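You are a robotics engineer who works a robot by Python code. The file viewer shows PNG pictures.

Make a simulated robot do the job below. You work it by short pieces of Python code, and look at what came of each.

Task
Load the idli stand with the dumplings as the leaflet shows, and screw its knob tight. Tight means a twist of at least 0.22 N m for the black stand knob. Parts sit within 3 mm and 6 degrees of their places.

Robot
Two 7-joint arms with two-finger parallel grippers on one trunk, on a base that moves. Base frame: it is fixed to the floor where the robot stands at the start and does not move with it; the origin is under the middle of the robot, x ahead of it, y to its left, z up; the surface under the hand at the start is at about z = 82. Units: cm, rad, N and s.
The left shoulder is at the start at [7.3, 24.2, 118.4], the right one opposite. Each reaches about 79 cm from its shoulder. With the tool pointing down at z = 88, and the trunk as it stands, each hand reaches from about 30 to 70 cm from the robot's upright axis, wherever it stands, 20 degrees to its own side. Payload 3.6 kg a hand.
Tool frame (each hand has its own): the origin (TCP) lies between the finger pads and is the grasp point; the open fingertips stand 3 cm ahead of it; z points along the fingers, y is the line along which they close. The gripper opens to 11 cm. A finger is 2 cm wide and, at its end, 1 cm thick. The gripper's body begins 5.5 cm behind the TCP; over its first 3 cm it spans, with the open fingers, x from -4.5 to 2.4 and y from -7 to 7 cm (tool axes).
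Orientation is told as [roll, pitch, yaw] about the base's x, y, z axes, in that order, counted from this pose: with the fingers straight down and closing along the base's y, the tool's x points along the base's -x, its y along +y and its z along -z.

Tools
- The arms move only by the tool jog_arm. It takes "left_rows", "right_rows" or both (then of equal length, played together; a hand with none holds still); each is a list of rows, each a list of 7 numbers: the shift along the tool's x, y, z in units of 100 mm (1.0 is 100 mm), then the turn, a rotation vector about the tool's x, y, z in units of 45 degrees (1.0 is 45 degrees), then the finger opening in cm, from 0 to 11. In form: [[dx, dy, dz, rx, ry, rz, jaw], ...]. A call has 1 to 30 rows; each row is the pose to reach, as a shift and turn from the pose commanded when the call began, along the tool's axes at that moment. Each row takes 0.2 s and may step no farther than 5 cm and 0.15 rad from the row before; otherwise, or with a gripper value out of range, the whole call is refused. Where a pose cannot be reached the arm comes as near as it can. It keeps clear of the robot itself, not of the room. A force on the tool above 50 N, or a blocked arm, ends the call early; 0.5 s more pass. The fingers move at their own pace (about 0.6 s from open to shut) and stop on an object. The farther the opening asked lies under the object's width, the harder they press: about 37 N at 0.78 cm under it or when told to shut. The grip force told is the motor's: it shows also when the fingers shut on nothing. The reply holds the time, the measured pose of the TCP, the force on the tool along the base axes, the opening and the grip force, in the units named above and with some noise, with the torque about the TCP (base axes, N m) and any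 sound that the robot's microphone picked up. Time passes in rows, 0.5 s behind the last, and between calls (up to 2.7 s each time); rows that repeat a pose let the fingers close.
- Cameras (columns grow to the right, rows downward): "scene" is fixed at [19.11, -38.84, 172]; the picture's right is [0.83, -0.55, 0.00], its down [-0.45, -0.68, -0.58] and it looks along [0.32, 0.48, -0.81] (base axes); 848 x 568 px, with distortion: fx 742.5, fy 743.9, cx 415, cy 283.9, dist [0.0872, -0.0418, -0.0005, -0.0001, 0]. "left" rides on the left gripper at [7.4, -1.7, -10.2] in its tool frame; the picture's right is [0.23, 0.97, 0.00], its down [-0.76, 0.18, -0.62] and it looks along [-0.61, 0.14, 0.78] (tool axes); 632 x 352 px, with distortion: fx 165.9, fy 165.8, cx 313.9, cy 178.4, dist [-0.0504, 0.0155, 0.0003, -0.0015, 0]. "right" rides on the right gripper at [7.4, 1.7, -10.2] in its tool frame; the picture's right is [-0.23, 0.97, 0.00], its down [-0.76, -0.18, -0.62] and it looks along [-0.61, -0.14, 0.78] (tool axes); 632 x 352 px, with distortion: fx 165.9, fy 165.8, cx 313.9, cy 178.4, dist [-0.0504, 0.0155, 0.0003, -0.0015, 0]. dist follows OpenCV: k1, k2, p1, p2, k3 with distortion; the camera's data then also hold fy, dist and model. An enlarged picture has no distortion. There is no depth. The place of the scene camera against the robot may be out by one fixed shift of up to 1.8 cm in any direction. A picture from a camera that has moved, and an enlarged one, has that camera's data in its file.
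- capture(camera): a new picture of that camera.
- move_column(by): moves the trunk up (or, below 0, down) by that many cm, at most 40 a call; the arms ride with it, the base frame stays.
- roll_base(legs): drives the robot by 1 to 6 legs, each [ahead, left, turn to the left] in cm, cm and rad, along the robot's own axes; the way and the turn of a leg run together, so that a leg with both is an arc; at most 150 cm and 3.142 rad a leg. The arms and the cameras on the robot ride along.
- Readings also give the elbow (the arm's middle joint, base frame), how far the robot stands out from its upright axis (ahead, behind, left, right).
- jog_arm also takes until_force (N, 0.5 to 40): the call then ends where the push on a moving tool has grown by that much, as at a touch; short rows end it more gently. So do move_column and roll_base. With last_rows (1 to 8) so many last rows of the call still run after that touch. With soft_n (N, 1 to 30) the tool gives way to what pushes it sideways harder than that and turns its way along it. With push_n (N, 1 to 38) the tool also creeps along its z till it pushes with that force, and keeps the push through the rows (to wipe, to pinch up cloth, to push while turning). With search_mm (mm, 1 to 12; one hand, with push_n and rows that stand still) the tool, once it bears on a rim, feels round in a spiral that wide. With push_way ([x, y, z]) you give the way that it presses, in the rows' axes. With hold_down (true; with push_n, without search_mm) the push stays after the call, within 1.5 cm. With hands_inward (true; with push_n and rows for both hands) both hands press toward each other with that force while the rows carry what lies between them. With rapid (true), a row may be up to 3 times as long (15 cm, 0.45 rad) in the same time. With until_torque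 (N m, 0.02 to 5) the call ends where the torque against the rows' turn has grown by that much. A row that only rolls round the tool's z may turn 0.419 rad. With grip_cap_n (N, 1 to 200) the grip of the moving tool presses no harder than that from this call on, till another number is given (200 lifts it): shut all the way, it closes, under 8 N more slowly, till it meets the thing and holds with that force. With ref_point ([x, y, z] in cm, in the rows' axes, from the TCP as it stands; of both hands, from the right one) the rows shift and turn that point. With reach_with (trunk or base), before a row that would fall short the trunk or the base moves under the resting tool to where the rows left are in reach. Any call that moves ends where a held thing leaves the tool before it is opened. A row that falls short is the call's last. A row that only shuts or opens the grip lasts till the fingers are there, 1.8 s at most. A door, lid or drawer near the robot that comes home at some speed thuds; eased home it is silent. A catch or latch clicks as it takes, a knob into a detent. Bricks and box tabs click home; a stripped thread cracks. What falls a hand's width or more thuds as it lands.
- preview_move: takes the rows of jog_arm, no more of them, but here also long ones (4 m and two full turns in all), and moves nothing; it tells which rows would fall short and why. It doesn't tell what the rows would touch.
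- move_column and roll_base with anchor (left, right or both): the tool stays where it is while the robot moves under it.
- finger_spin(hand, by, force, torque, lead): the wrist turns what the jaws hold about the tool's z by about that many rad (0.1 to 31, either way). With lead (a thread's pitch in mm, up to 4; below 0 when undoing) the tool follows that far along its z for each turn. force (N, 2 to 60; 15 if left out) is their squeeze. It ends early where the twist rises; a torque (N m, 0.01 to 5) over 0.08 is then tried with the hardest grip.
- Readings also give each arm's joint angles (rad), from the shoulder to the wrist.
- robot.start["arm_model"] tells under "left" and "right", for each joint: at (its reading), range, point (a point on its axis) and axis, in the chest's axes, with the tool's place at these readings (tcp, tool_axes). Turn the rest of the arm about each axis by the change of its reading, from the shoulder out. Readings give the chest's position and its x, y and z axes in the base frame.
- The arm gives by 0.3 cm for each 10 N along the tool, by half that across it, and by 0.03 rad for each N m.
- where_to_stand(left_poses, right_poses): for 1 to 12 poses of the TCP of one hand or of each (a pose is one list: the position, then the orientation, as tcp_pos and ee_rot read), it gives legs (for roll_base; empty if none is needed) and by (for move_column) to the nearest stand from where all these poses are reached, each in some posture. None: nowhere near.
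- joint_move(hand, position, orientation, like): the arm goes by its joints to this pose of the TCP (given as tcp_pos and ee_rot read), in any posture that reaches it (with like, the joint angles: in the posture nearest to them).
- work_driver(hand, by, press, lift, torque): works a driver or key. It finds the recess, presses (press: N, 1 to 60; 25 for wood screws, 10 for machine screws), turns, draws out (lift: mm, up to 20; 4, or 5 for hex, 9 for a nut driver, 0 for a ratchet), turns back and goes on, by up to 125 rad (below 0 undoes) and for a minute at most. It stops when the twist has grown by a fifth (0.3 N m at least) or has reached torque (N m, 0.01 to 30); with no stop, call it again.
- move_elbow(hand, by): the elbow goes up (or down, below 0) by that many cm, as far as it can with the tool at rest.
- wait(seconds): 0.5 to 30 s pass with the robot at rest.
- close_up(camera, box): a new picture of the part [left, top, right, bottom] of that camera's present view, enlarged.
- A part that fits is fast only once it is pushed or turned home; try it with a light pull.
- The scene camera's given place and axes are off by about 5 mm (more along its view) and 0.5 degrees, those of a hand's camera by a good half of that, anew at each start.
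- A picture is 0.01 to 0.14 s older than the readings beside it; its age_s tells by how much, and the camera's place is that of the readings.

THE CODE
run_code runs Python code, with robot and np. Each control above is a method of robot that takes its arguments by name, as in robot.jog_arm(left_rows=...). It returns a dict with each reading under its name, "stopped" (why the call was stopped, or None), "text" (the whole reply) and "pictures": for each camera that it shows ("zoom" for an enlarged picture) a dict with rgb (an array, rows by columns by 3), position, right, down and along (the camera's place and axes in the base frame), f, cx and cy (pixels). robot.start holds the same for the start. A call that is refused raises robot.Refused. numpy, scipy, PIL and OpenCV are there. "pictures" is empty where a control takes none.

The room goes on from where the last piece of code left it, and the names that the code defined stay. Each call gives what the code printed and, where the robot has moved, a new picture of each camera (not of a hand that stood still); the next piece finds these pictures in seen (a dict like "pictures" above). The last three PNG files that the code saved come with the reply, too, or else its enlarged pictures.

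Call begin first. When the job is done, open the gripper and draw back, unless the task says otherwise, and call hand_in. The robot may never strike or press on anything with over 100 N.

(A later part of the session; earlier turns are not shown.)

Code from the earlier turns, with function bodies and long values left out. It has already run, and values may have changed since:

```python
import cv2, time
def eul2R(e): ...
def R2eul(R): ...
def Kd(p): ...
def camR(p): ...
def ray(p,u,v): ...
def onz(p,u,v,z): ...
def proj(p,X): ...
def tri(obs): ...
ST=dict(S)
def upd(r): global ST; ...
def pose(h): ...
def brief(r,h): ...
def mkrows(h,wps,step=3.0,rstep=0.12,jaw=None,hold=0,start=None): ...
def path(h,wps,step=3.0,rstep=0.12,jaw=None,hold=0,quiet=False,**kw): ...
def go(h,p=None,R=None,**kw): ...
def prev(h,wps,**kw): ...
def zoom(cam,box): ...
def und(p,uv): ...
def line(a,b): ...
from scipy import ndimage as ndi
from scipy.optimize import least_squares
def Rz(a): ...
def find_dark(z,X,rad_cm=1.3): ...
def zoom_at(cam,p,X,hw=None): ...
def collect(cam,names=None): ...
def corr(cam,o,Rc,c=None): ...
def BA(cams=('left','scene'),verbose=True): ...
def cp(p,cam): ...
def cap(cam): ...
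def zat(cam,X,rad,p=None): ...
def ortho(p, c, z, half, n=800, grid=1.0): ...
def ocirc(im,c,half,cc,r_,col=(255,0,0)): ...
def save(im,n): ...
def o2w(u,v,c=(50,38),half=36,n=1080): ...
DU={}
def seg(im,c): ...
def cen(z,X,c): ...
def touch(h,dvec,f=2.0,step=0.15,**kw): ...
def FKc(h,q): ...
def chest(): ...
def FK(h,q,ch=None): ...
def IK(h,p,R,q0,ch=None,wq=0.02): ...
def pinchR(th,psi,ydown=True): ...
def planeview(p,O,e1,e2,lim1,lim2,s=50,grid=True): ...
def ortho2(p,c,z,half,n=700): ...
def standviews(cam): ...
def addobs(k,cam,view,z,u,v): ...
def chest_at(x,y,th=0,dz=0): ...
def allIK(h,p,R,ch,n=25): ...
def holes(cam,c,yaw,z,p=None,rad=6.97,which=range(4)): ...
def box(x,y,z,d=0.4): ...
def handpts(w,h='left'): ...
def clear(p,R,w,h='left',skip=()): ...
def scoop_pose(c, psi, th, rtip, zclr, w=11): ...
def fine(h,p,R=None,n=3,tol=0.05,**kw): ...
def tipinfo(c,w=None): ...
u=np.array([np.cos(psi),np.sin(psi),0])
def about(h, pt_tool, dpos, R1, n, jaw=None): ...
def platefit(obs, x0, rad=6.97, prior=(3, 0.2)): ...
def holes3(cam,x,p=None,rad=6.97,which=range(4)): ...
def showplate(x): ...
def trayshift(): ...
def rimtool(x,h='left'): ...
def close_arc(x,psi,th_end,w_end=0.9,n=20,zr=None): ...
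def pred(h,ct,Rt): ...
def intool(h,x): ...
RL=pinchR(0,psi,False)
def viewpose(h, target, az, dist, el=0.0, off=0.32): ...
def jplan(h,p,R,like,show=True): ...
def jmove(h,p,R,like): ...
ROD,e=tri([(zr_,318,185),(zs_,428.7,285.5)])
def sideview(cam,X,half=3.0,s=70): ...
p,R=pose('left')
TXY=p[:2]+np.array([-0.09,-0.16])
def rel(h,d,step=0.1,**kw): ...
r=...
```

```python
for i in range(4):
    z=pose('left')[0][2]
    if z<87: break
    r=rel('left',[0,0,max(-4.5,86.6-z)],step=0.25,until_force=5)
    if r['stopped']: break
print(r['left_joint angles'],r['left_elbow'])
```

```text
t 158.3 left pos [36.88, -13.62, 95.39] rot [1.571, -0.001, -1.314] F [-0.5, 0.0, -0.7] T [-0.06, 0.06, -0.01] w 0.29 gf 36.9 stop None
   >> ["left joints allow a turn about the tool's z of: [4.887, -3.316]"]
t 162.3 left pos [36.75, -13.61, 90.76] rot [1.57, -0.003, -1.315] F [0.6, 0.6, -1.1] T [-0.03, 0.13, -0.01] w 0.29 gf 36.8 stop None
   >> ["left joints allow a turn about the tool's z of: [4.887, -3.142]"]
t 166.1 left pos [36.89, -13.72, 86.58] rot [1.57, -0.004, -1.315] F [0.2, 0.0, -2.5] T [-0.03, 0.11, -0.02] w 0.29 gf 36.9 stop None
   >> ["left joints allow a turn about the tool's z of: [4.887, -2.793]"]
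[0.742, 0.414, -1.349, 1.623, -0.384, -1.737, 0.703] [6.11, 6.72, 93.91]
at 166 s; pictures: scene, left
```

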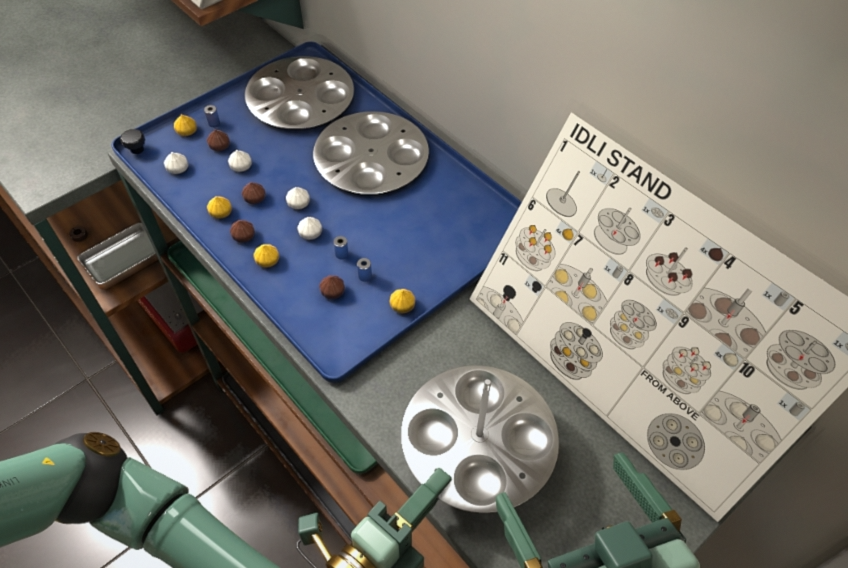

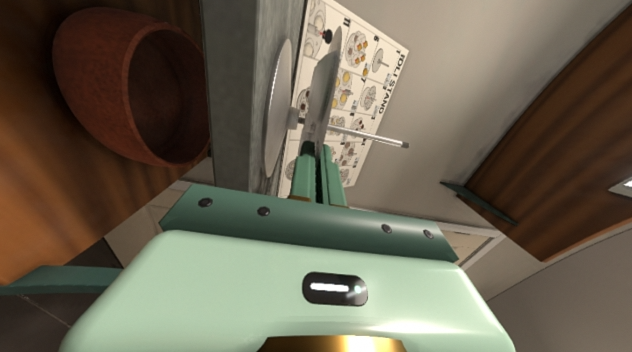

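```python
r=rel('left',[0,0,-1.3],step=0.07,until_force=3)
save(sideview('left',[ROD[0],ROD[1],84.8],2,110),'a.png')
r=go('left',None,None,jaw=1.6,hold=3)
r=rel('left',-u*5,step=0.5,until_force=4)
save(sideview('left',[ROD[0],ROD[1],84.8],2,110),'b.png')
```

```text
t 169.6 left pos [36.73, -13.58, 85.81] rot [1.575, -0.002, -1.315] F [1.3, 0.0, -0.7] T [-0.03, 0.03, -0.08] w 0.29 gf 37.1 stop stopped in row 15 (left hand): the force on the tool changed by as much as was asked; the commanded pose now lies on the row's line, as far along as the tool got
   >> ["left joints allow a turn about the tool's z of: [4.887, -2.793]", "stopped in row 15 (left hand): the force on the tool changed by as much as was asked; the commanded pose now lies on the row's line, as far along as the tool got"]
left picture right = [-0.095 -0.996  0.   ]
t 170.8 left pos [36.7, -13.59, 85.8] rot [1.575, -0.002, -1.315] F [-1.0, 0.9, 0.8] T [0.02, 0.01, 0.0] w 1.56 gf 0.0 stop None
   >> ["left joints allow a turn about the tool's z of: [4.887, -2.793]"]
t 173.2 left pos [31.96, -15.18, 85.92] rot [1.573, -0.005, -1.317] F [-0.4, 0.3, 0.7] T [-0.03, -0.03, 0.02] w 1.56 gf 0.0 stop None
   >> ["left joints allow a turn about the tool's z of: [5.061, -2.793]"]
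left picture right = [-0.018 -1.     0.   ]
at 173 s; pictures: scene, left, a.png, b.png
```

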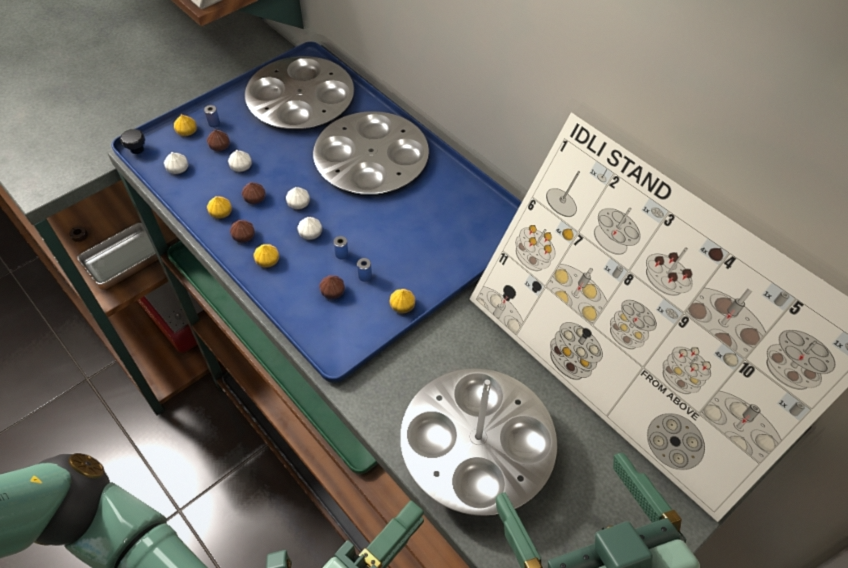

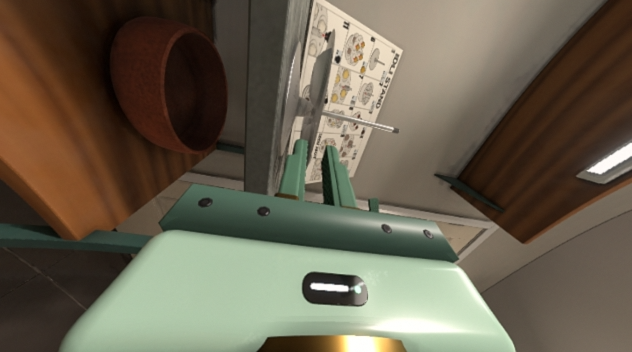

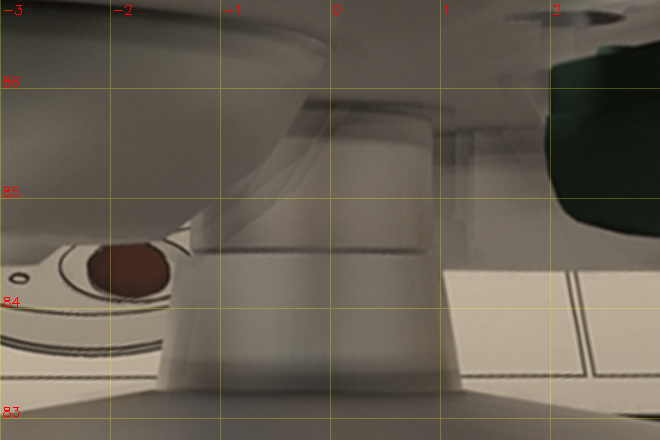

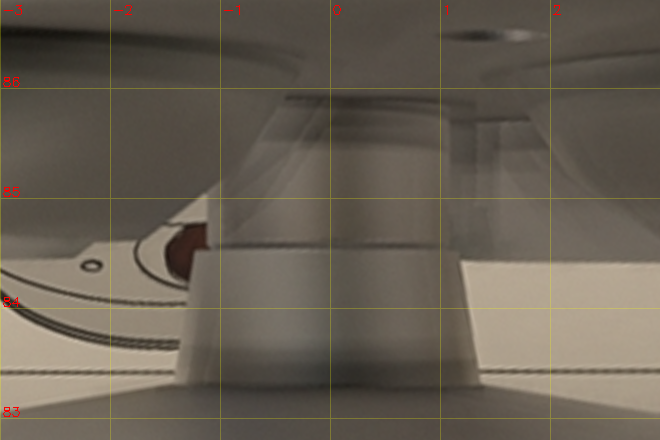

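```python
r=path('left',[([30,-15,91],None),([31,6,89],None)],step=2,hold=2)
SCC=cap('scene')
def locate(k,cam='scene',p=None,z=83.62):
    X=DU[k]; b=zat(cam,X,3,p); c=cen(b,X,k[0]); return onz(b,*c[:2],z) if c else None
for k in DU:
    X=locate(k,p=SCC); print(k,X,X-DU[k]); DU[k]=X
save(np.hstack([sideview('left',DU['B1']+[0,0,0.5],2.5,90),sideview('left',DU['Y1']+[0,0,0.5],2.5,90)]),'a.png')
```

```text
t 176.5 left pos [31.06, 6.35, 89.11] rot [1.575, -0.004, -1.319] F [0.9, -0.3, -0.9] T [0.02, 0.0, -0.01] w 1.56 gf 0.1 stop None
   >> ["left joints allow a turn about the tool's z of: [4.538, -4.189]"]
Y1 [50.453 12.292 83.62 ] [ 0.346 -0.183  0.02 ]
Y2 [38.309 30.381 83.62 ] [ 0.184 -0.097  0.02 ]
Y3 [36.727 42.871 83.62 ] [0.081 0.181 0.02 ]
Y4 [39.996 62.654 83.62 ] [-0.009  0.195  0.02 ]
B1 [43.475 20.064 83.62 ] [0.162 0.052 0.02 ]
B2 [37.547 36.657 83.62 ] [0.06  0.033 0.02 ]
B3 [42.494 42.655 83.62 ] [0.143 0.081 0.02 ]
B4 [43.05  56.371 83.62 ] [-0.067  0.232  0.02 ]
W1 [46.208 31.42  83.62 ] [0.239 0.065 0.02 ]
W2 [47.686 37.803 83.62 ] [0.151 0.228 0.02 ]
W3 [43.84  50.137 83.62 ] [0.172 0.12  0.02 ]
W4 [35.131 55.382 83.62 ] [-0.033  0.227  0.02 ]
left picture right = [ 0.347 -0.938  0.   ]
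left picture right = [ 0.041 -0.999  0.   ]
at 177 s; pictures: scene, left, a.png
```

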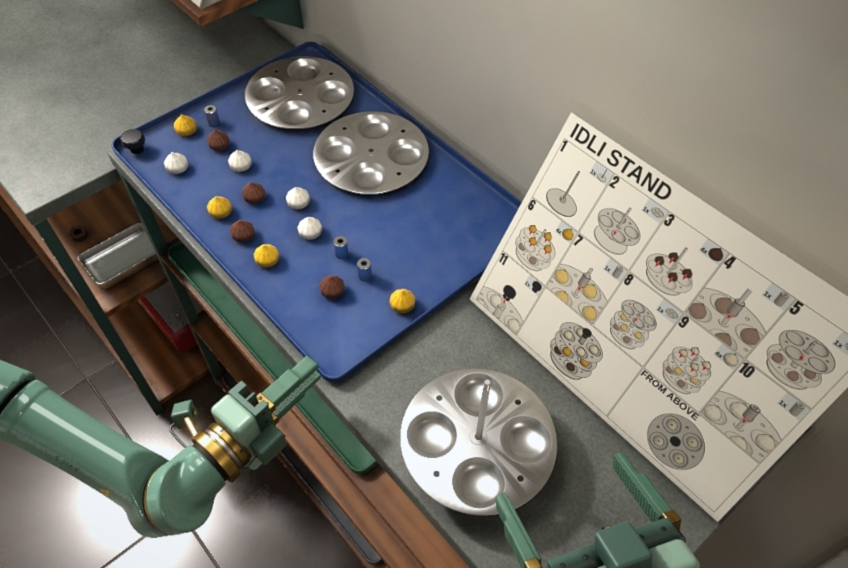

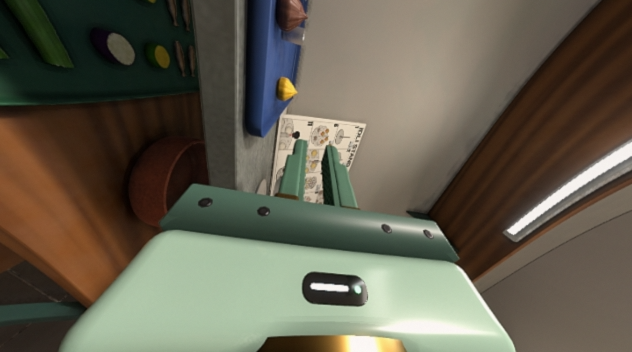

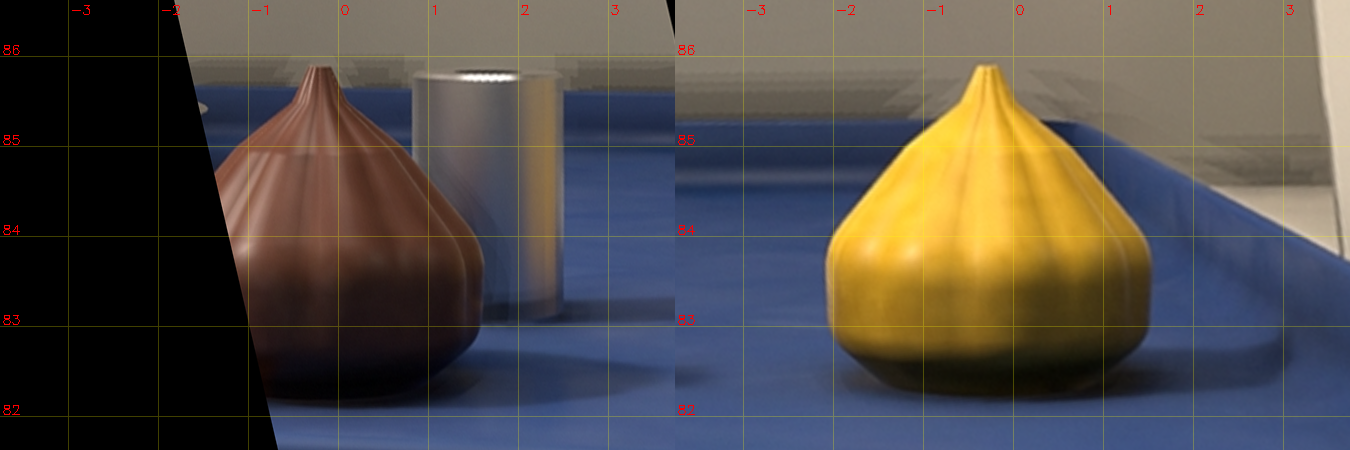

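```python
RD=eul2R([0,0,0.122])
pts_=[[43.5,20,86.3],[37.5,36.6,86.3],[43,56.4,86.3],[40,62.6,86.3],[43,56,100],[44,20,105],[50.7,-14.5,105],[50.7,-14.5,89],[42.7,-15.5,89],[41.8,-7.5,89],[49.8,-6.5,89]]
for b in [(2,0,0),(4,-6,0),(4,4,-0.3),(4,-2,-0.2),(0,-8,0)]:
    ch=chest_at(*b); q=np.array([1.5,0.9,-1.5,1.8,2.0,-1.8,2.0]); out=[]
    for p in pts_:
        q,e,m=IK('left',np.array(p),RD,q,ch); out.append((round(e,1),round(m,2)))
    print(b,[(float(a),float(b_)) for a,b_ in out],q.round(2))
w=robot.where_to_stand(left_poses=[list(p)+[0,0,0.122] for p in pts_]); print(w['text'])
```

```text
(2, 0, 0) [(0.0, 0.49), (0.0, 0.35), (0.0, 0.91), (0.0, 0.83), (0.0, 0.66), (0.0, 0.43), (0.0, 0.07), (0.0, 0.05), (0.0, 0.13), (0.0, 0.4), (0.0, 0.38)] [ 1.44 -0.03 -1.52  1.27  1.88 -1.87  2.01]
(4, -6, 0) [(0.0, 0.4), (0.0, 0.39), (0.0, 0.83), (0.0, 0.73), (0.0, 0.67), (0.0, 0.34), (0.0, 0.33), (0.0, 0.32), (0.0, 0.34), (0.0, 0.6), (0.0, 0.59)] [ 1.44  0.19 -1.55  1.56  1.89 -1.86  2.09]
(4, 4, -0.3) [(0.0, 0.17), (0.0, 0.07), (0.0, 0.6), (0.0, 0.53), (0.0, 0.44), (0.0, 0.1), (0.0, 0.44), (0.0, 0.43), (0.0, 0.39), (0.0, 0.46), (0.0, 0.7)] [ 1.57  0.29 -1.71  1.62  1.93 -1.67  2.27]
(4, -2, -0.2) [(0.0, 0.23), (0.0, 0.22), (0.0, 0.77), (0.0, 0.71), (0.0, 0.63), (0.0, 0.16), (0.0, 0.5), (0.0, 0.48), (0.0, 0.45), (0.0, 0.51), (0.0, 0.75)] [ 1.55  0.34 -1.68  1.69  1.91 -1.71  2.21]
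(0, -8, 0) [(0.0, 0.56), (0.0, 0.57), (0.0, 0.81), (0.0, 0.68), (0.0, 0.7), (0.0, 0.48), (0.0, 0.35), (0.0, 0.33), (0.0, 0.39), (0.0, 0.64), (0.0, 0.6)] [ 1.52  0.2  -1.63  1.43  1.93 -1.74  1.9 ]
legs: [[22.5, 22.5, 0.0]]
by: -10.0
at 177 s; pictures: scene
```

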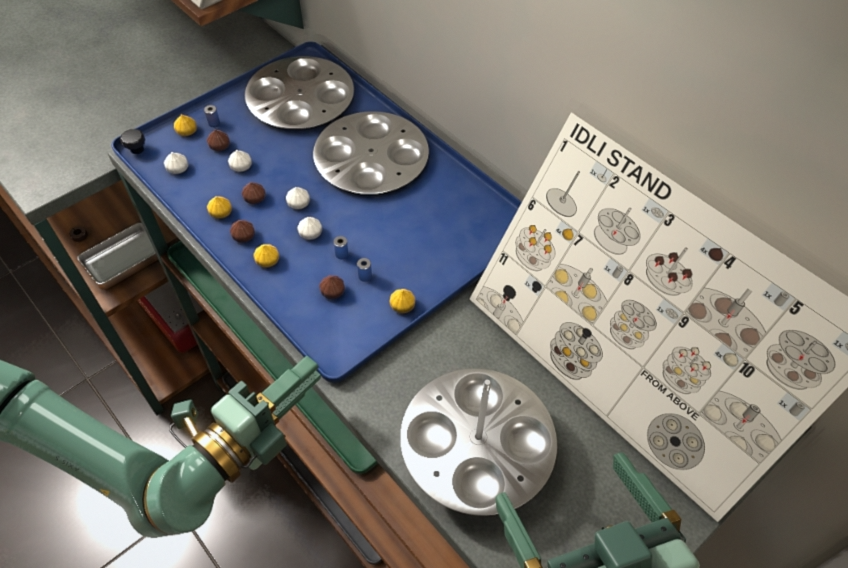

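```python
prev('right',[([34,-45,110],None),([22,-62,108],[0,-0.7,1.1])])
r=path('right',[([34,-45,110],None),([22,-62,108],[0,-0.7,1.1])])
prev('left',[([32,6,100],None),([26,6,104],RD)])
r=path('left',[([32,6,100],None),([26,6,104],RD)],jaw=6.0); print(r['left_joint angles'],r['left_elbow'])
```

```text
every row is in reach
t 180.7 right pos [22.04, -62.15, 107.58] rot [-0.003, -0.704, 1.101] F [0.1, 0.1, 0.1] T [-0.01, -0.03, -0.01] w 10.99 gf 0.0 stop None
   >> ["right joints allow a turn about the tool's z of: [0.873, -4.887]"]
every row is in reach
t 185.2 left pos [26.02, 5.87, 104.0] rot [-0.001, 0.002, 0.125] F [-0.6, -0.9, 0.1] T [-0.02, -0.04, 0.02] w 5.99 gf 0.1 stop None
   >> ["left joints allow a turn about the tool's z of: [5.061, -1.396]"]
[1.438, 1.122, -1.045, 1.963, 2.447, -2.368, 1.824] [4.85, 23.96, 114.89]
at 185 s; pictures: scene, right, left
```

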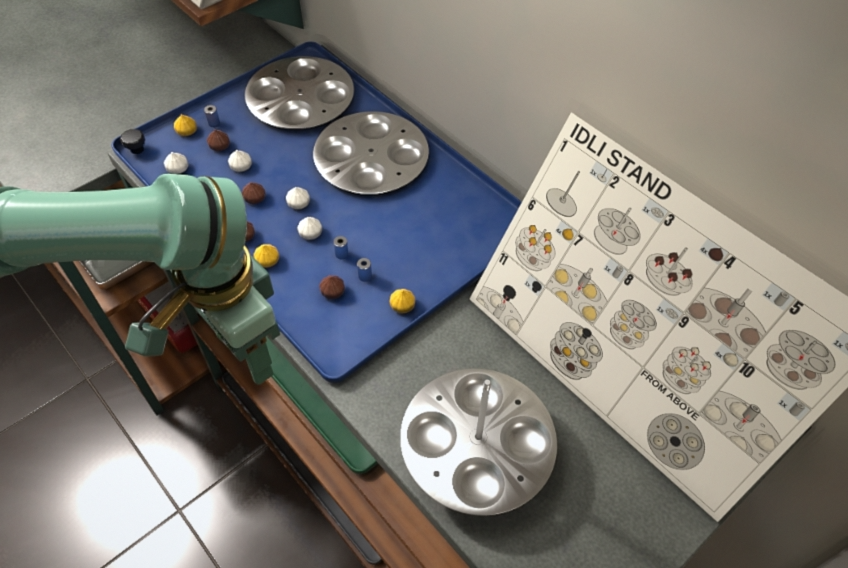

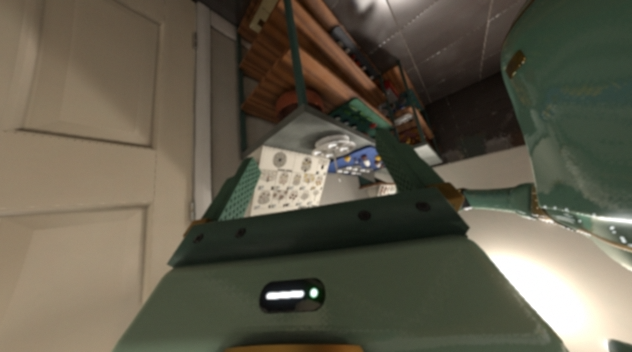

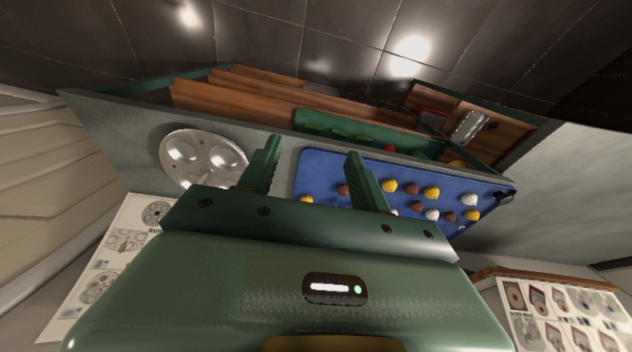

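```python
def drive_to(x,y,th=0.0,order='yx'):
    bx,by,bt=ST['robot x, y, heading']; d=Rz(-bt)@np.array([x-bx,y-by,0])
    legs=[[0,d[1],0],[d[0],0,0]] if order=='yx' else [[d[0],0,0],[0,d[1],0]] if order=='xy' else [[d[0],d[1],0]]
    if abs(th-bt)>0.02: legs.append([0,0,th-bt])
    r=upd(robot.roll_base(legs=[[float(v) for v in l] for l in legs])); print('base',r['robot x, y, heading'],r['stopped'],r['left_tcp_pos'],r['right_tcp_pos']); return r
drive_to(0,-8)
X1=np.r_[ROD[0],ROD[1],85.9,0,0,0.122]
ob=holes3('scene',X1); print([o[0] for o in ob])
r=go('left',[47,2,106],[0,0,-0.5],hold=1)
ob+=holes3('left',X1); X1,e=platefit(ob,X1); print(len(ob),e); showplate(X1)
for o in ob: print(o[0],onz(*o[1:],85.9))
```

```text
base [0.58, -8.31, -0.006] None [44.97, 24.67, 103.8] [40.79, -43.26, 107.67]
[0, 1, 2, 3]
t 191.3 left pos [47.04, 2.01, 106.46] rot [-0.002, -0.002, -0.499] F [-0.1, 0.1, -0.5] T [-0.01, -0.06, -0.02] w 5.99 gf 0.0 stop None
   >> ["left joints allow a turn about the tool's z of: [5.061, -2.269]"]
7 0.012060568183496918
centre [ 46.077 -11.061  86.158] euler deg [0.178 0.126 7.713]
0 [ 53.093 -10.052  85.9  ]
1 [45.233 -4.041 85.9  ]
2 [ 39.246 -11.908  85.9  ]
3 [ 47.102 -17.922  85.9  ]
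1 [45.18  -4.225 85.9  ]
2 [ 39.114 -12.136  85.9  ]
3 [ 47.071 -18.133  85.9  ]
at 191 s; pictures: scene, right, left, 468_zoom.png, 469_zoom.png, 470_zoom.png
```

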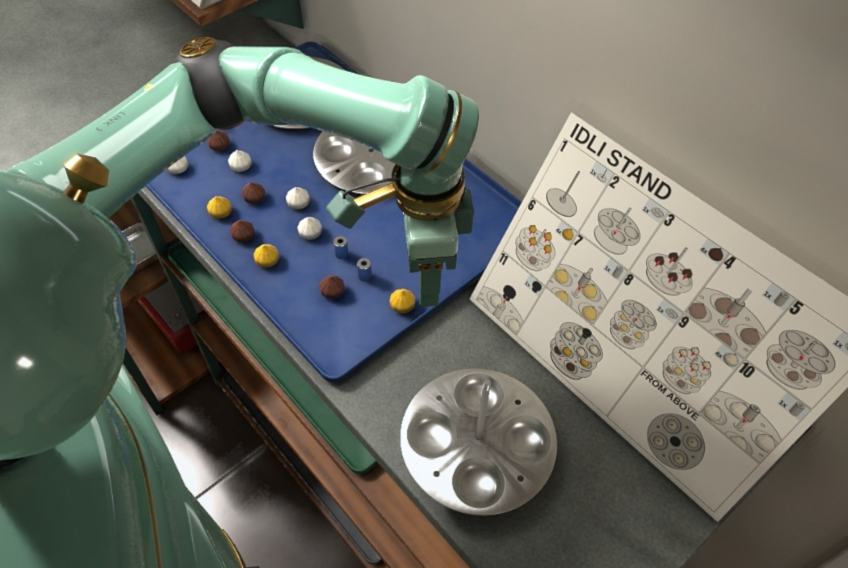

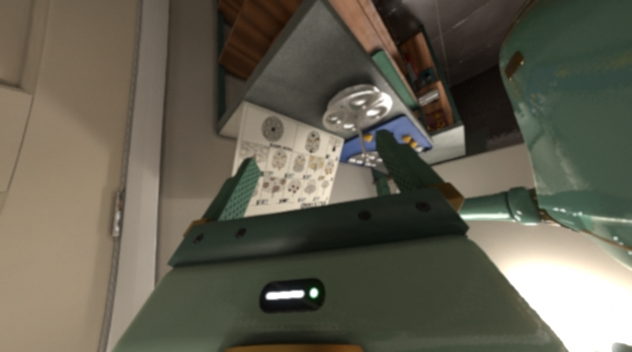

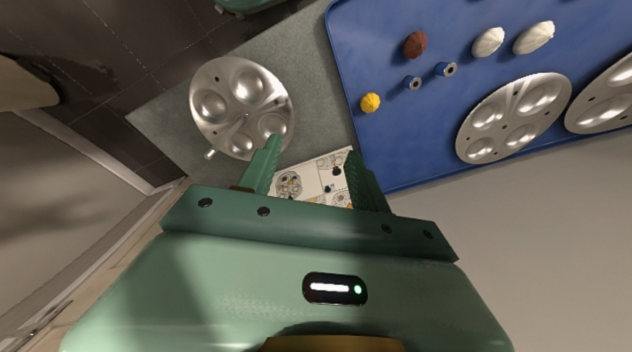

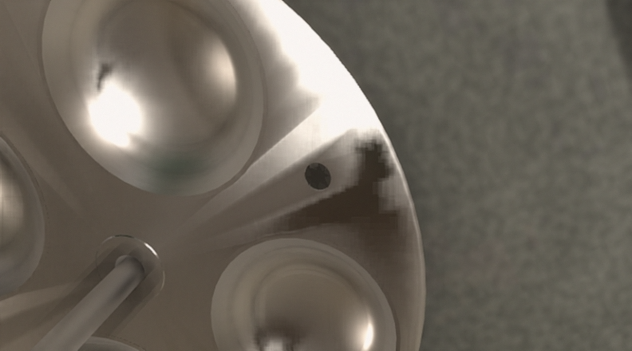

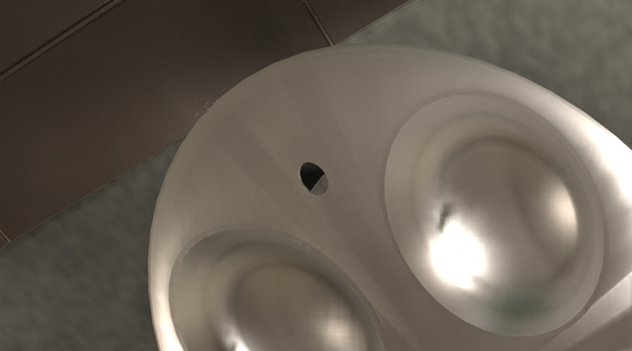

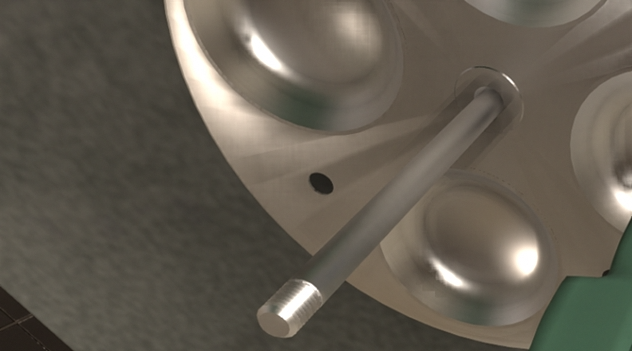

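```python
PROF=np.array([(0,1.15),(0.25,1.45),(0.5,1.70),(0.7,1.77),(1.2,1.79),(1.45,1.78),(1.68,1.68),(2.1,1.33),(2.6,0.92),(3.1,0.33),(3.52,0.13)])
PH=np.linspace(0,3.52,60); PR=np.interp(PH,PROF[:,0],PROF[:,1])
def green(im):
    f=im.astype(float); return (f[...,1]>1.08*f[...,0])&(f[...,1]>1.03*f[...,2])
def dmask(z,X,c,segf=None):
    im=cv2.GaussianBlur(z['rgb'],(0,0),1.0); g=green(im)
    m=ndi.binary_fill_holes(ndi.binary_opening((segf or seg)(im,c)&~g,iterations=2)); lab,n=ndi.label(m)
    u_,v_=proj(z,X)[0]; i=lab[int(np.clip(v_,0,m.shape[0]-1)),int(np.clip(u_,0,m.shape[1]-1))]
    if i==0: return None,None
    return lab==i,g
def dfit(z,X,c,zbase,freez=False,segf=None,out='d.png'):
    m,g=dmask(z,np.array([X[0],X[1],zbase+1.5]),c,segf)
    if m is None: print('no mask'); return None
    edge=m&~ndi.binary_erosion(m,border_value=1)&~ndi.binary_dilation(ndi.binary_opening(g,iterations=2),iterations=7)
    ys,xs=np.nonzero(edge); ys,xs=ys[::2],xs[::2]
    W=np.stack([(xs-z['cx'])/z['f'],(ys-z['cy'])/z['f'],np.ones(len(xs))],1)@camR(z).T; o=z['position']
    def f(x):
        zb=x[2] if freez else zbase
        t=((zb+PH)[None,:]-o[2])/W[:,2:3]
        return (np.hypot(o[0]+t*W[:,0:1]-x[0],o[1]+t*W[:,1:2]-x[1])-PR[None,:]-x[3]).min(1)
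    s=least_squares(lambda x:np.r_[f(x),(x[2]-zbase)*0.3,x[3]*3],[X[0],X[1],zbase,0],loss='soft_l1',f_scale=0.06)
    im=z['rgb'].copy(); im[ys,xs]=(255,0,255)
    for h_,r_ in PROF[[0,3,5,10]]:
        a=np.linspace(0,2*np.pi,40); uv=proj(z,np.stack([s.x[0]+r_*np.cos(a),s.x[1]+r_*np.sin(a),0*a+h_+(s.x[2] if freez else zbase)],1))
        cv2.polylines(im,[np.int32(uv*16)],True,(0,255,255),1,cv2.LINE_AA,4)
    if out: save(im,out)
    print('dfit',s.x,'n',len(xs),'rms',round(float(np.sqrt((f(s.x)**2).mean())),3)); return s.x[:3]
YAW=0.13; RD=eul2R([0,0,YAW])
X=DU['B1']
r=path('left',[([X[0],X[1],100],RD),([X[0],X[1],90.0],RD)],jaw=5.2,step=2.5,hold=1)
z=zat('left',X,2.6); Y=dfit(z,X,'B',82.4); print(Y[:2]-pose('left')[0][:2])
```

```text
t 194.2 left pos [43.57, 20.09, 89.93] rot [0.002, 0.002, 0.133] F [0.5, -0.4, 0.2] T [-0.01, 0.01, 0.0] w 5.19 gf 0.1 stop None
   >> ["left joints allow a turn about the tool's z of: [5.061, -1.396]"]
dfit [43.549 19.949 82.4   -0.138] n 315 rms 0.147
[-0.021 -0.141]
at 194 s; pictures: scene, left, d.png
```

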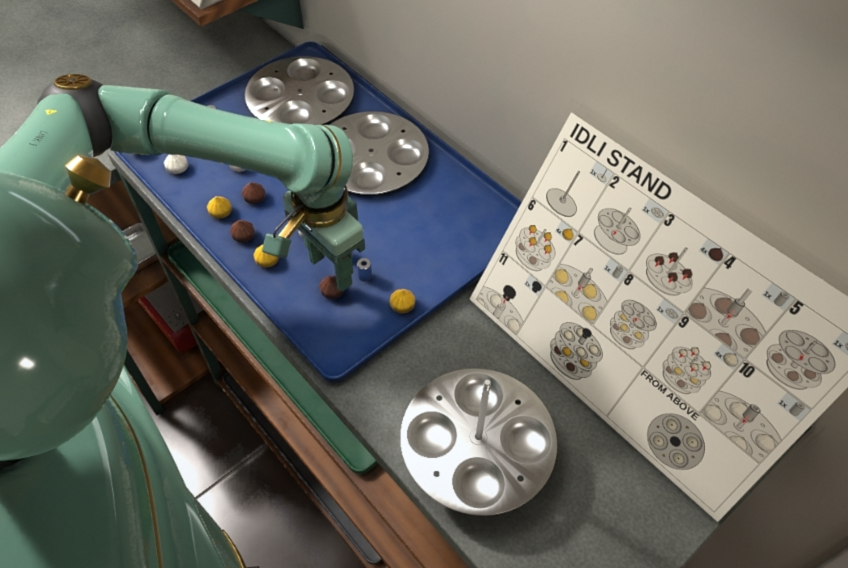

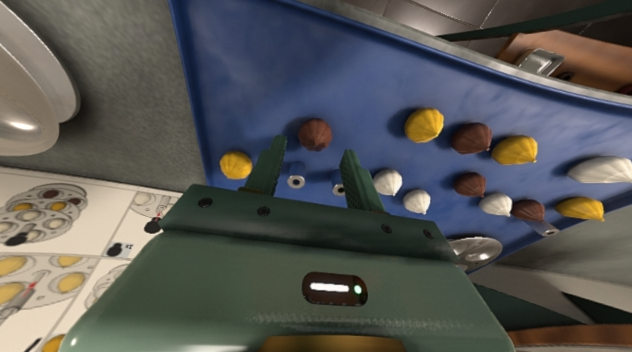

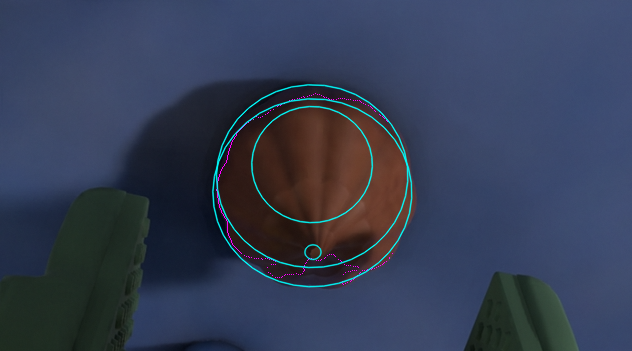

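```python
def segblue(im,c):
    f=im.astype(float); return f[...,0]>{'B':0.9,'Y':1.15,'W':0.85}[c]*f[...,2]
def dfit(z,X,c,zbase,freez=False,segf=segblue,out='d.png'):
    m,g=dmask(z,np.array([X[0],X[1],zbase+1.5]),c,segf)
    if m is None: print('no mask'); return None
    edge=m&~ndi.binary_erosion(m,border_value=1)&~ndi.binary_dilation(ndi.binary_opening(g,iterations=2),iterations=7)
    ys,xs=np.nonzero(edge)
    W=np.stack([(xs-z['cx'])/z['f'],(ys-z['cy'])/z['f'],np.ones(len(xs))],1)@camR(z).T; o=z['position']
    def f(x):
        zb=x[2] if freez else zbase
        t=((zb+PH)[None,:]-o[2])/W[:,2:3]
        return (np.hypot(o[0]+t*W[:,0:1]-x[0],o[1]+t*W[:,1:2]-x[1])-PR[None,:]-x[3]).min(1)
    s=least_squares(lambda x:np.r_[f(x),(x[2]-zbase)*0.3,x[3]*3],[X[0],X[1],zbase,0],loss='cauchy',f_scale=0.08)
    im=z['rgb'].copy(); im[ys,xs]=(255,0,255)
    for h_,r_ in PROF[[3,5,10]]:
        a=np.linspace(0,2*np.pi,40); uv=proj(z,np.stack([s.x[0]+r_*np.cos(a),s.x[1]+r_*np.sin(a),0*a+h_+(s.x[2] if freez else zbase)],1))
        cv2.polylines(im,[np.int32(uv*16)],True,(0,255,255),1,cv2.LINE_AA,4)
    if out: save(im,out)
    print('dfit',s.x,'n',len(xs),'rms',round(float(np.sqrt((f(s.x)**2).mean())),3)); return s.x[:3]
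Y=dfit(z,X,'B',82.4,out='a.png')
r=go('left',[Y[0],Y[1],86.3],RD,step=0.6,until_force=4,hold=1)
z=zat('left',X,2.6); Y=dfit(z,X,'B',82.4,out='b.png'); print(Y[:2]-pose('left')[0][:2])
```

```text
dfit [43.549 20.038 82.4   -0.038] n 579 rms 0.075
t 196.0 left pos [43.46, 19.96, 86.13] rot [0.002, 0.002, 0.133] F [0.2, -0.1, 0.6] T [-0.01, -0.02, -0.04] w 5.19 gf 0.0 stop None
   >> ["left joints allow a turn about the tool's z of: [4.712, -1.396]"]
dfit [43.282 20.021 82.4   -0.136] n 697 rms 0.088
[-0.178  0.061]
at 196 s; pictures: scene, left, a.png, b.png
```

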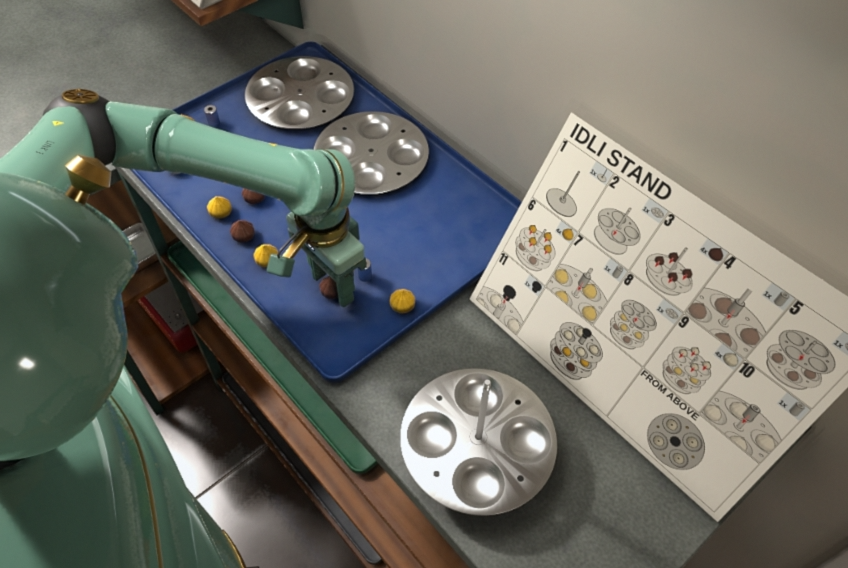

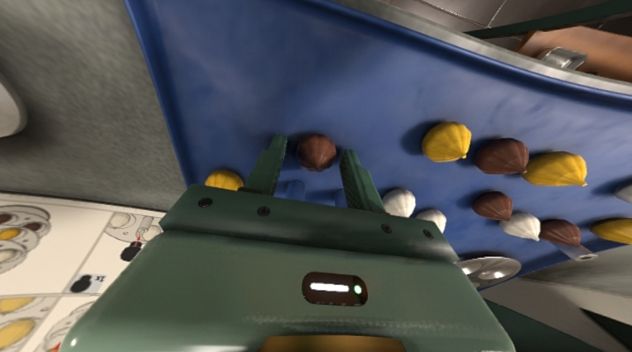

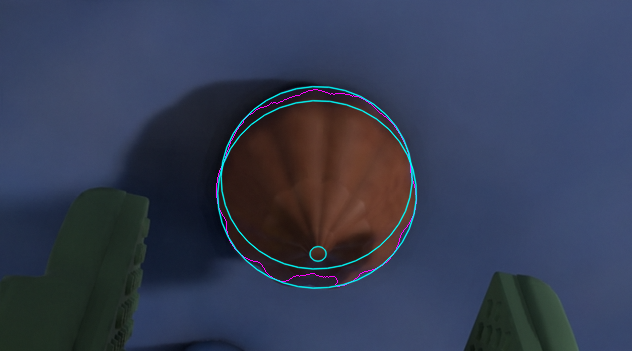

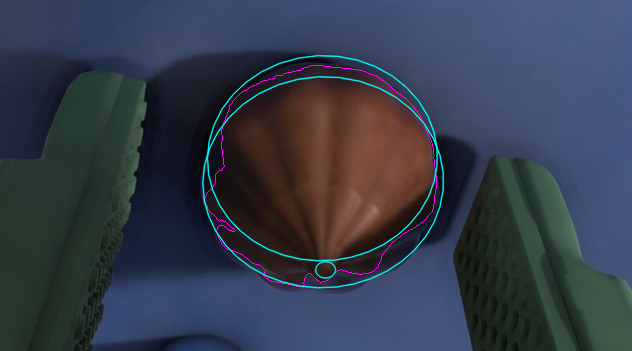

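```python
def segblue(im,c):
    f=im.astype(float); return f[...,0]>{'B':0.76,'Y':1.1,'W':0.82}[c]*f[...,2]
r=rel('left',[0,0,0.12])
r=go('left',None,None,jaw=0,hold=6,grip_cap_n=5)
ZG=pose('left')[0][2]-82.4; print('tcp above base',ZG)
r=rel('left',[0,0,4],step=1.0,hold=1)
p,R=pose('left'); z=zat('left',p-[0,0,ZG-1.5],2.4); Y=dfit(z,p,'B',p[2]-ZG,segf=segblue,out='a.png'); print(R.T@(Y-p))
save(z['rgb'],'b.png')
```

```text
t 196.5 left pos [43.46, 19.96, 86.15] rot [0.0, 0.002, 0.133] F [-0.2, -0.5, 0.0] T [0.02, -0.07, 0.0] w 5.19 gf 0.1 stop None
   >> ["left joints allow a turn about the tool's z of: [4.712, -1.396]"]
t 199.5 left pos [43.47, 20.07, 86.16] rot [0.002, -0.002, 0.128] F [-0.7, 0.2, 0.4] T [0.03, -0.01, 0.0] w 3.37 gf 4.8 stop None
   >> ["left joints allow a turn about the tool's z of: [4.712, -1.396]"]
tcp above base 3.759999999999991
t 200.8 left pos [43.32, 20.04, 90.04] rot [0.002, -0.002, 0.126] F [-0.4, -0.2, -1.1] T [0.04, -0.02, 0.02] w 3.37 gf 4.1 stop None
   >> ["left joints allow a turn about the tool's z of: [5.061, -1.396]"]
dfit [43.223 20.078 86.28  -0.047] n 506 rms 0.072
[0.099 0.042 3.76 ]
at 201 s; pictures: scene, left, a.png, b.png
```

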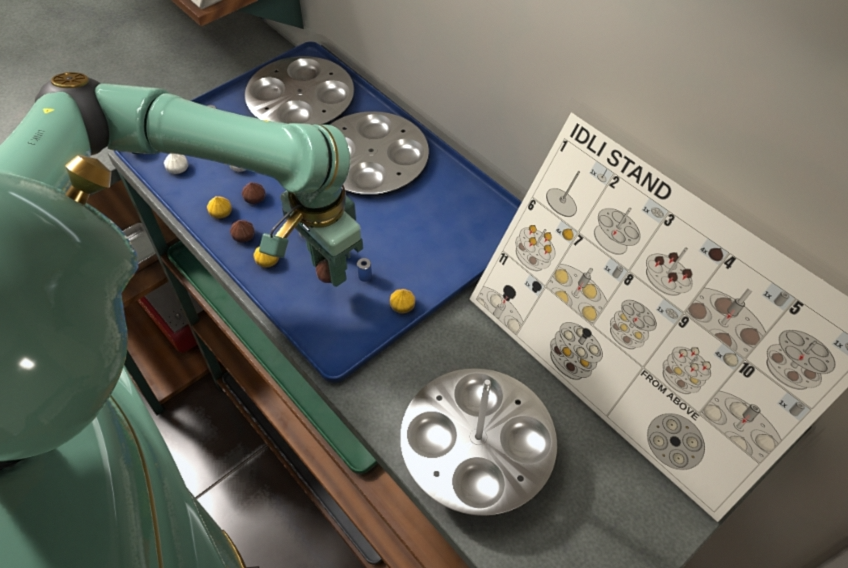

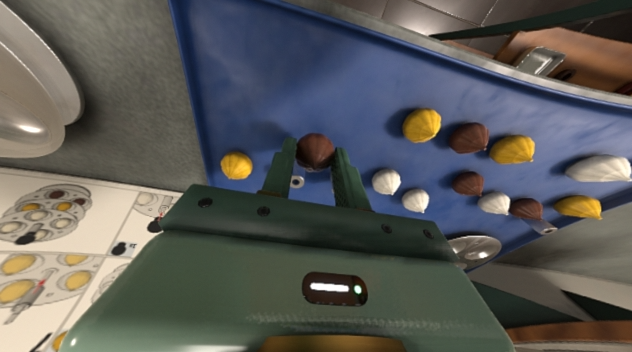

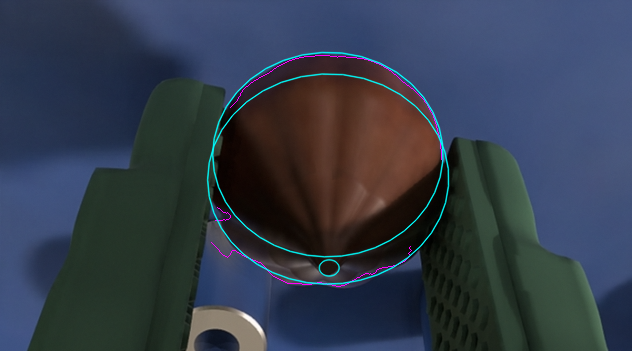

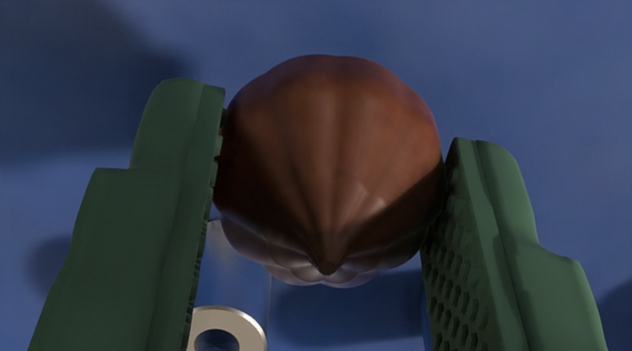

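```python
DT=R.T@(Y-p); DT[2]=0
PL=dict(c=np.array([46.15,-11.02]),z=86.0,yaw=np.radians(7.7))
def well(i,pl=None):
    pl=pl or PL; a=pl['yaw']+np.pi/4+i*np.pi/2; return pl['c']+5.65*np.array([np.cos(a),np.sin(a)])
Wl=well(1); t=Wl-(RD@DT)[:2]
r=path('left',[([p[0],p[1]-3,105.5],RD),([t[0],t[1],105.5],RD)],step=3,quiet=True)
r=go('left',[t[0],t[1],90.0],RD,step=0.8,until_force=4,hold=1)
def wellview(i,half=5.0,cam='left',n=700):
    Wl=well(i); c=np.r_[Wl,PL['z']]; z=zat(cam,c,half*0.9); im=ortho(z,Wl,PL['z'],half,n)
    for j in range(4):
        ocirc(im,Wl,half,well(j),3.05); a=PL['yaw']+j*np.pi/2; ocirc(im,Wl,half,PL['c']+6.97*np.array([np.cos(a),np.sin(a)]),0.4)
    ocirc(im,Wl,half,PL['c'],9.4); ocirc(im,Wl,half,PL['c'],1.07); return im
def holeoff(cam='left'):
    x=np.r_[PL['c'],PL['z']-0.03,0,0,PL['yaw']]; out={}
    for i,zz,a,b in holes3(cam,x):
        an=PL['yaw']+i*np.pi/2; out[i]=onz(zz,a,b,PL['z']-0.03)[:2]-(PL['c']+6.97*np.array([np.cos(an),np.sin(an)]))
    print('hole offsets',out); return out
holeoff(); save(wellview(1),'a.png'); print(t,pose('left')[0])
```

```text
t 211.8 left pos [42.11, -7.76, 90.06] rot [0.0, 0.001, 0.137] F [-0.6, 0.2, 0.1] T [0.0, -0.02, -0.03] w 3.37 gf 4.6 stop None
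   >> ["left joints allow a turn about the tool's z of: [5.585, -0.698]"]
hole offsets {2: array([0.046, 0.198]), 3: array([0.025, 0.227])}
[41.759 -7.625] [42.11 -7.76 90.06]
at 212 s; pictures: scene, left, a.png
```

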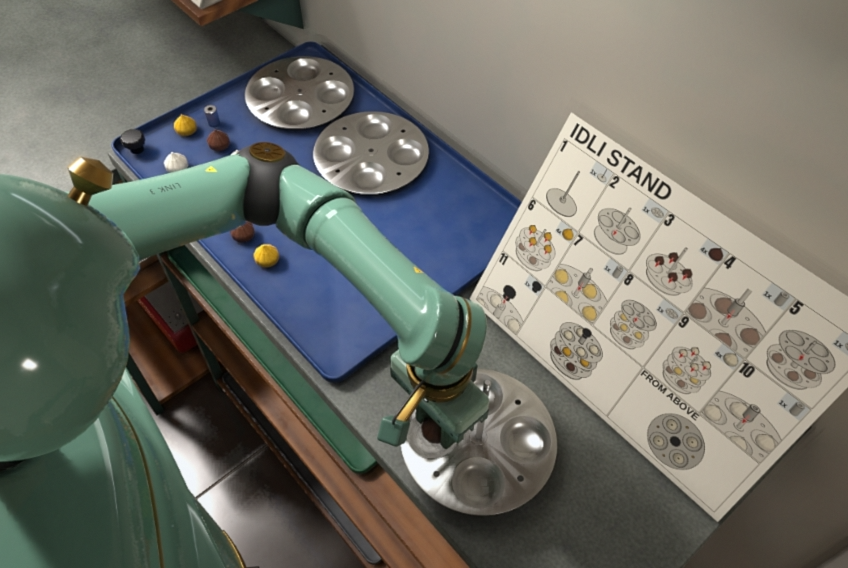

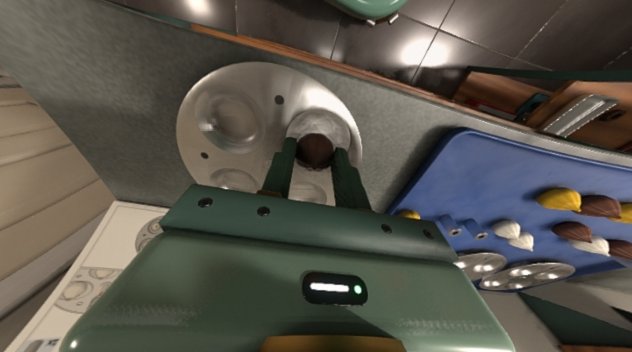

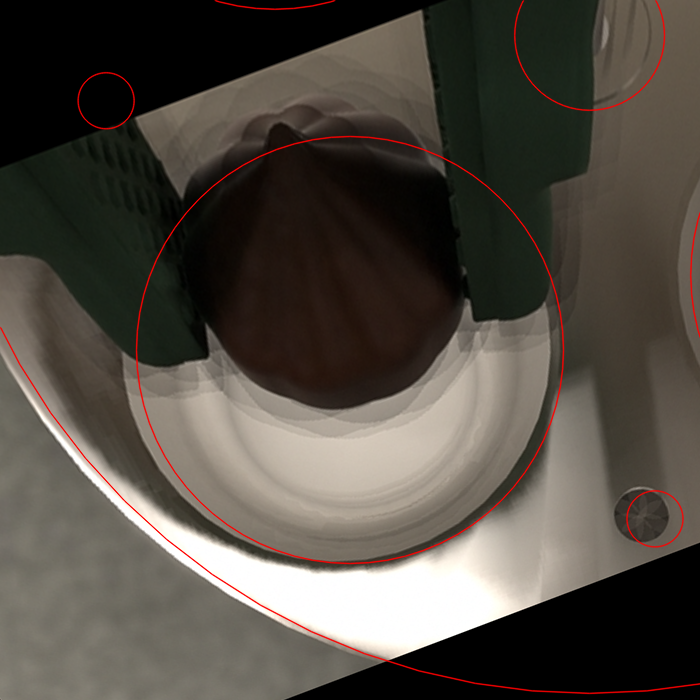

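```python
def werr(i,show=True):
    o=holeoff(); 
    if not o: return None
    off=np.median(np.array(list(o.values())),0); p,R=pose('left')
    e=well(i)+off-(p+R@DT)[:2]; print('to go',e,'z',p[2]); return e
e=werr(1)
r=rel('left',[e[0],e[1],-0.65],step=0.2,until_force=3,hold=1)
e=werr(1)
```

```text
hole offsets {2: array([0.046, 0.198]), 3: array([0.024, 0.228])}
to go [-0.316  0.349] z 90.06
t 213.5 left pos [41.78, -7.44, 89.5] rot [0.0, 0.001, 0.137] F [0.3, 0.4, -0.8] T [0.0, 0.02, 0.0] w 3.37 gf 5.0 stop None
   >> ["left joints allow a turn about the tool's z of: [5.585, -0.698]"]
hole offsets {3: array([-0.087,  0.083])}
to go [-0.108 -0.101] z 89.5
at 214 s; pictures: scene, left, 504_zoom.png, 505_zoom.png, 506_zoom.png
```

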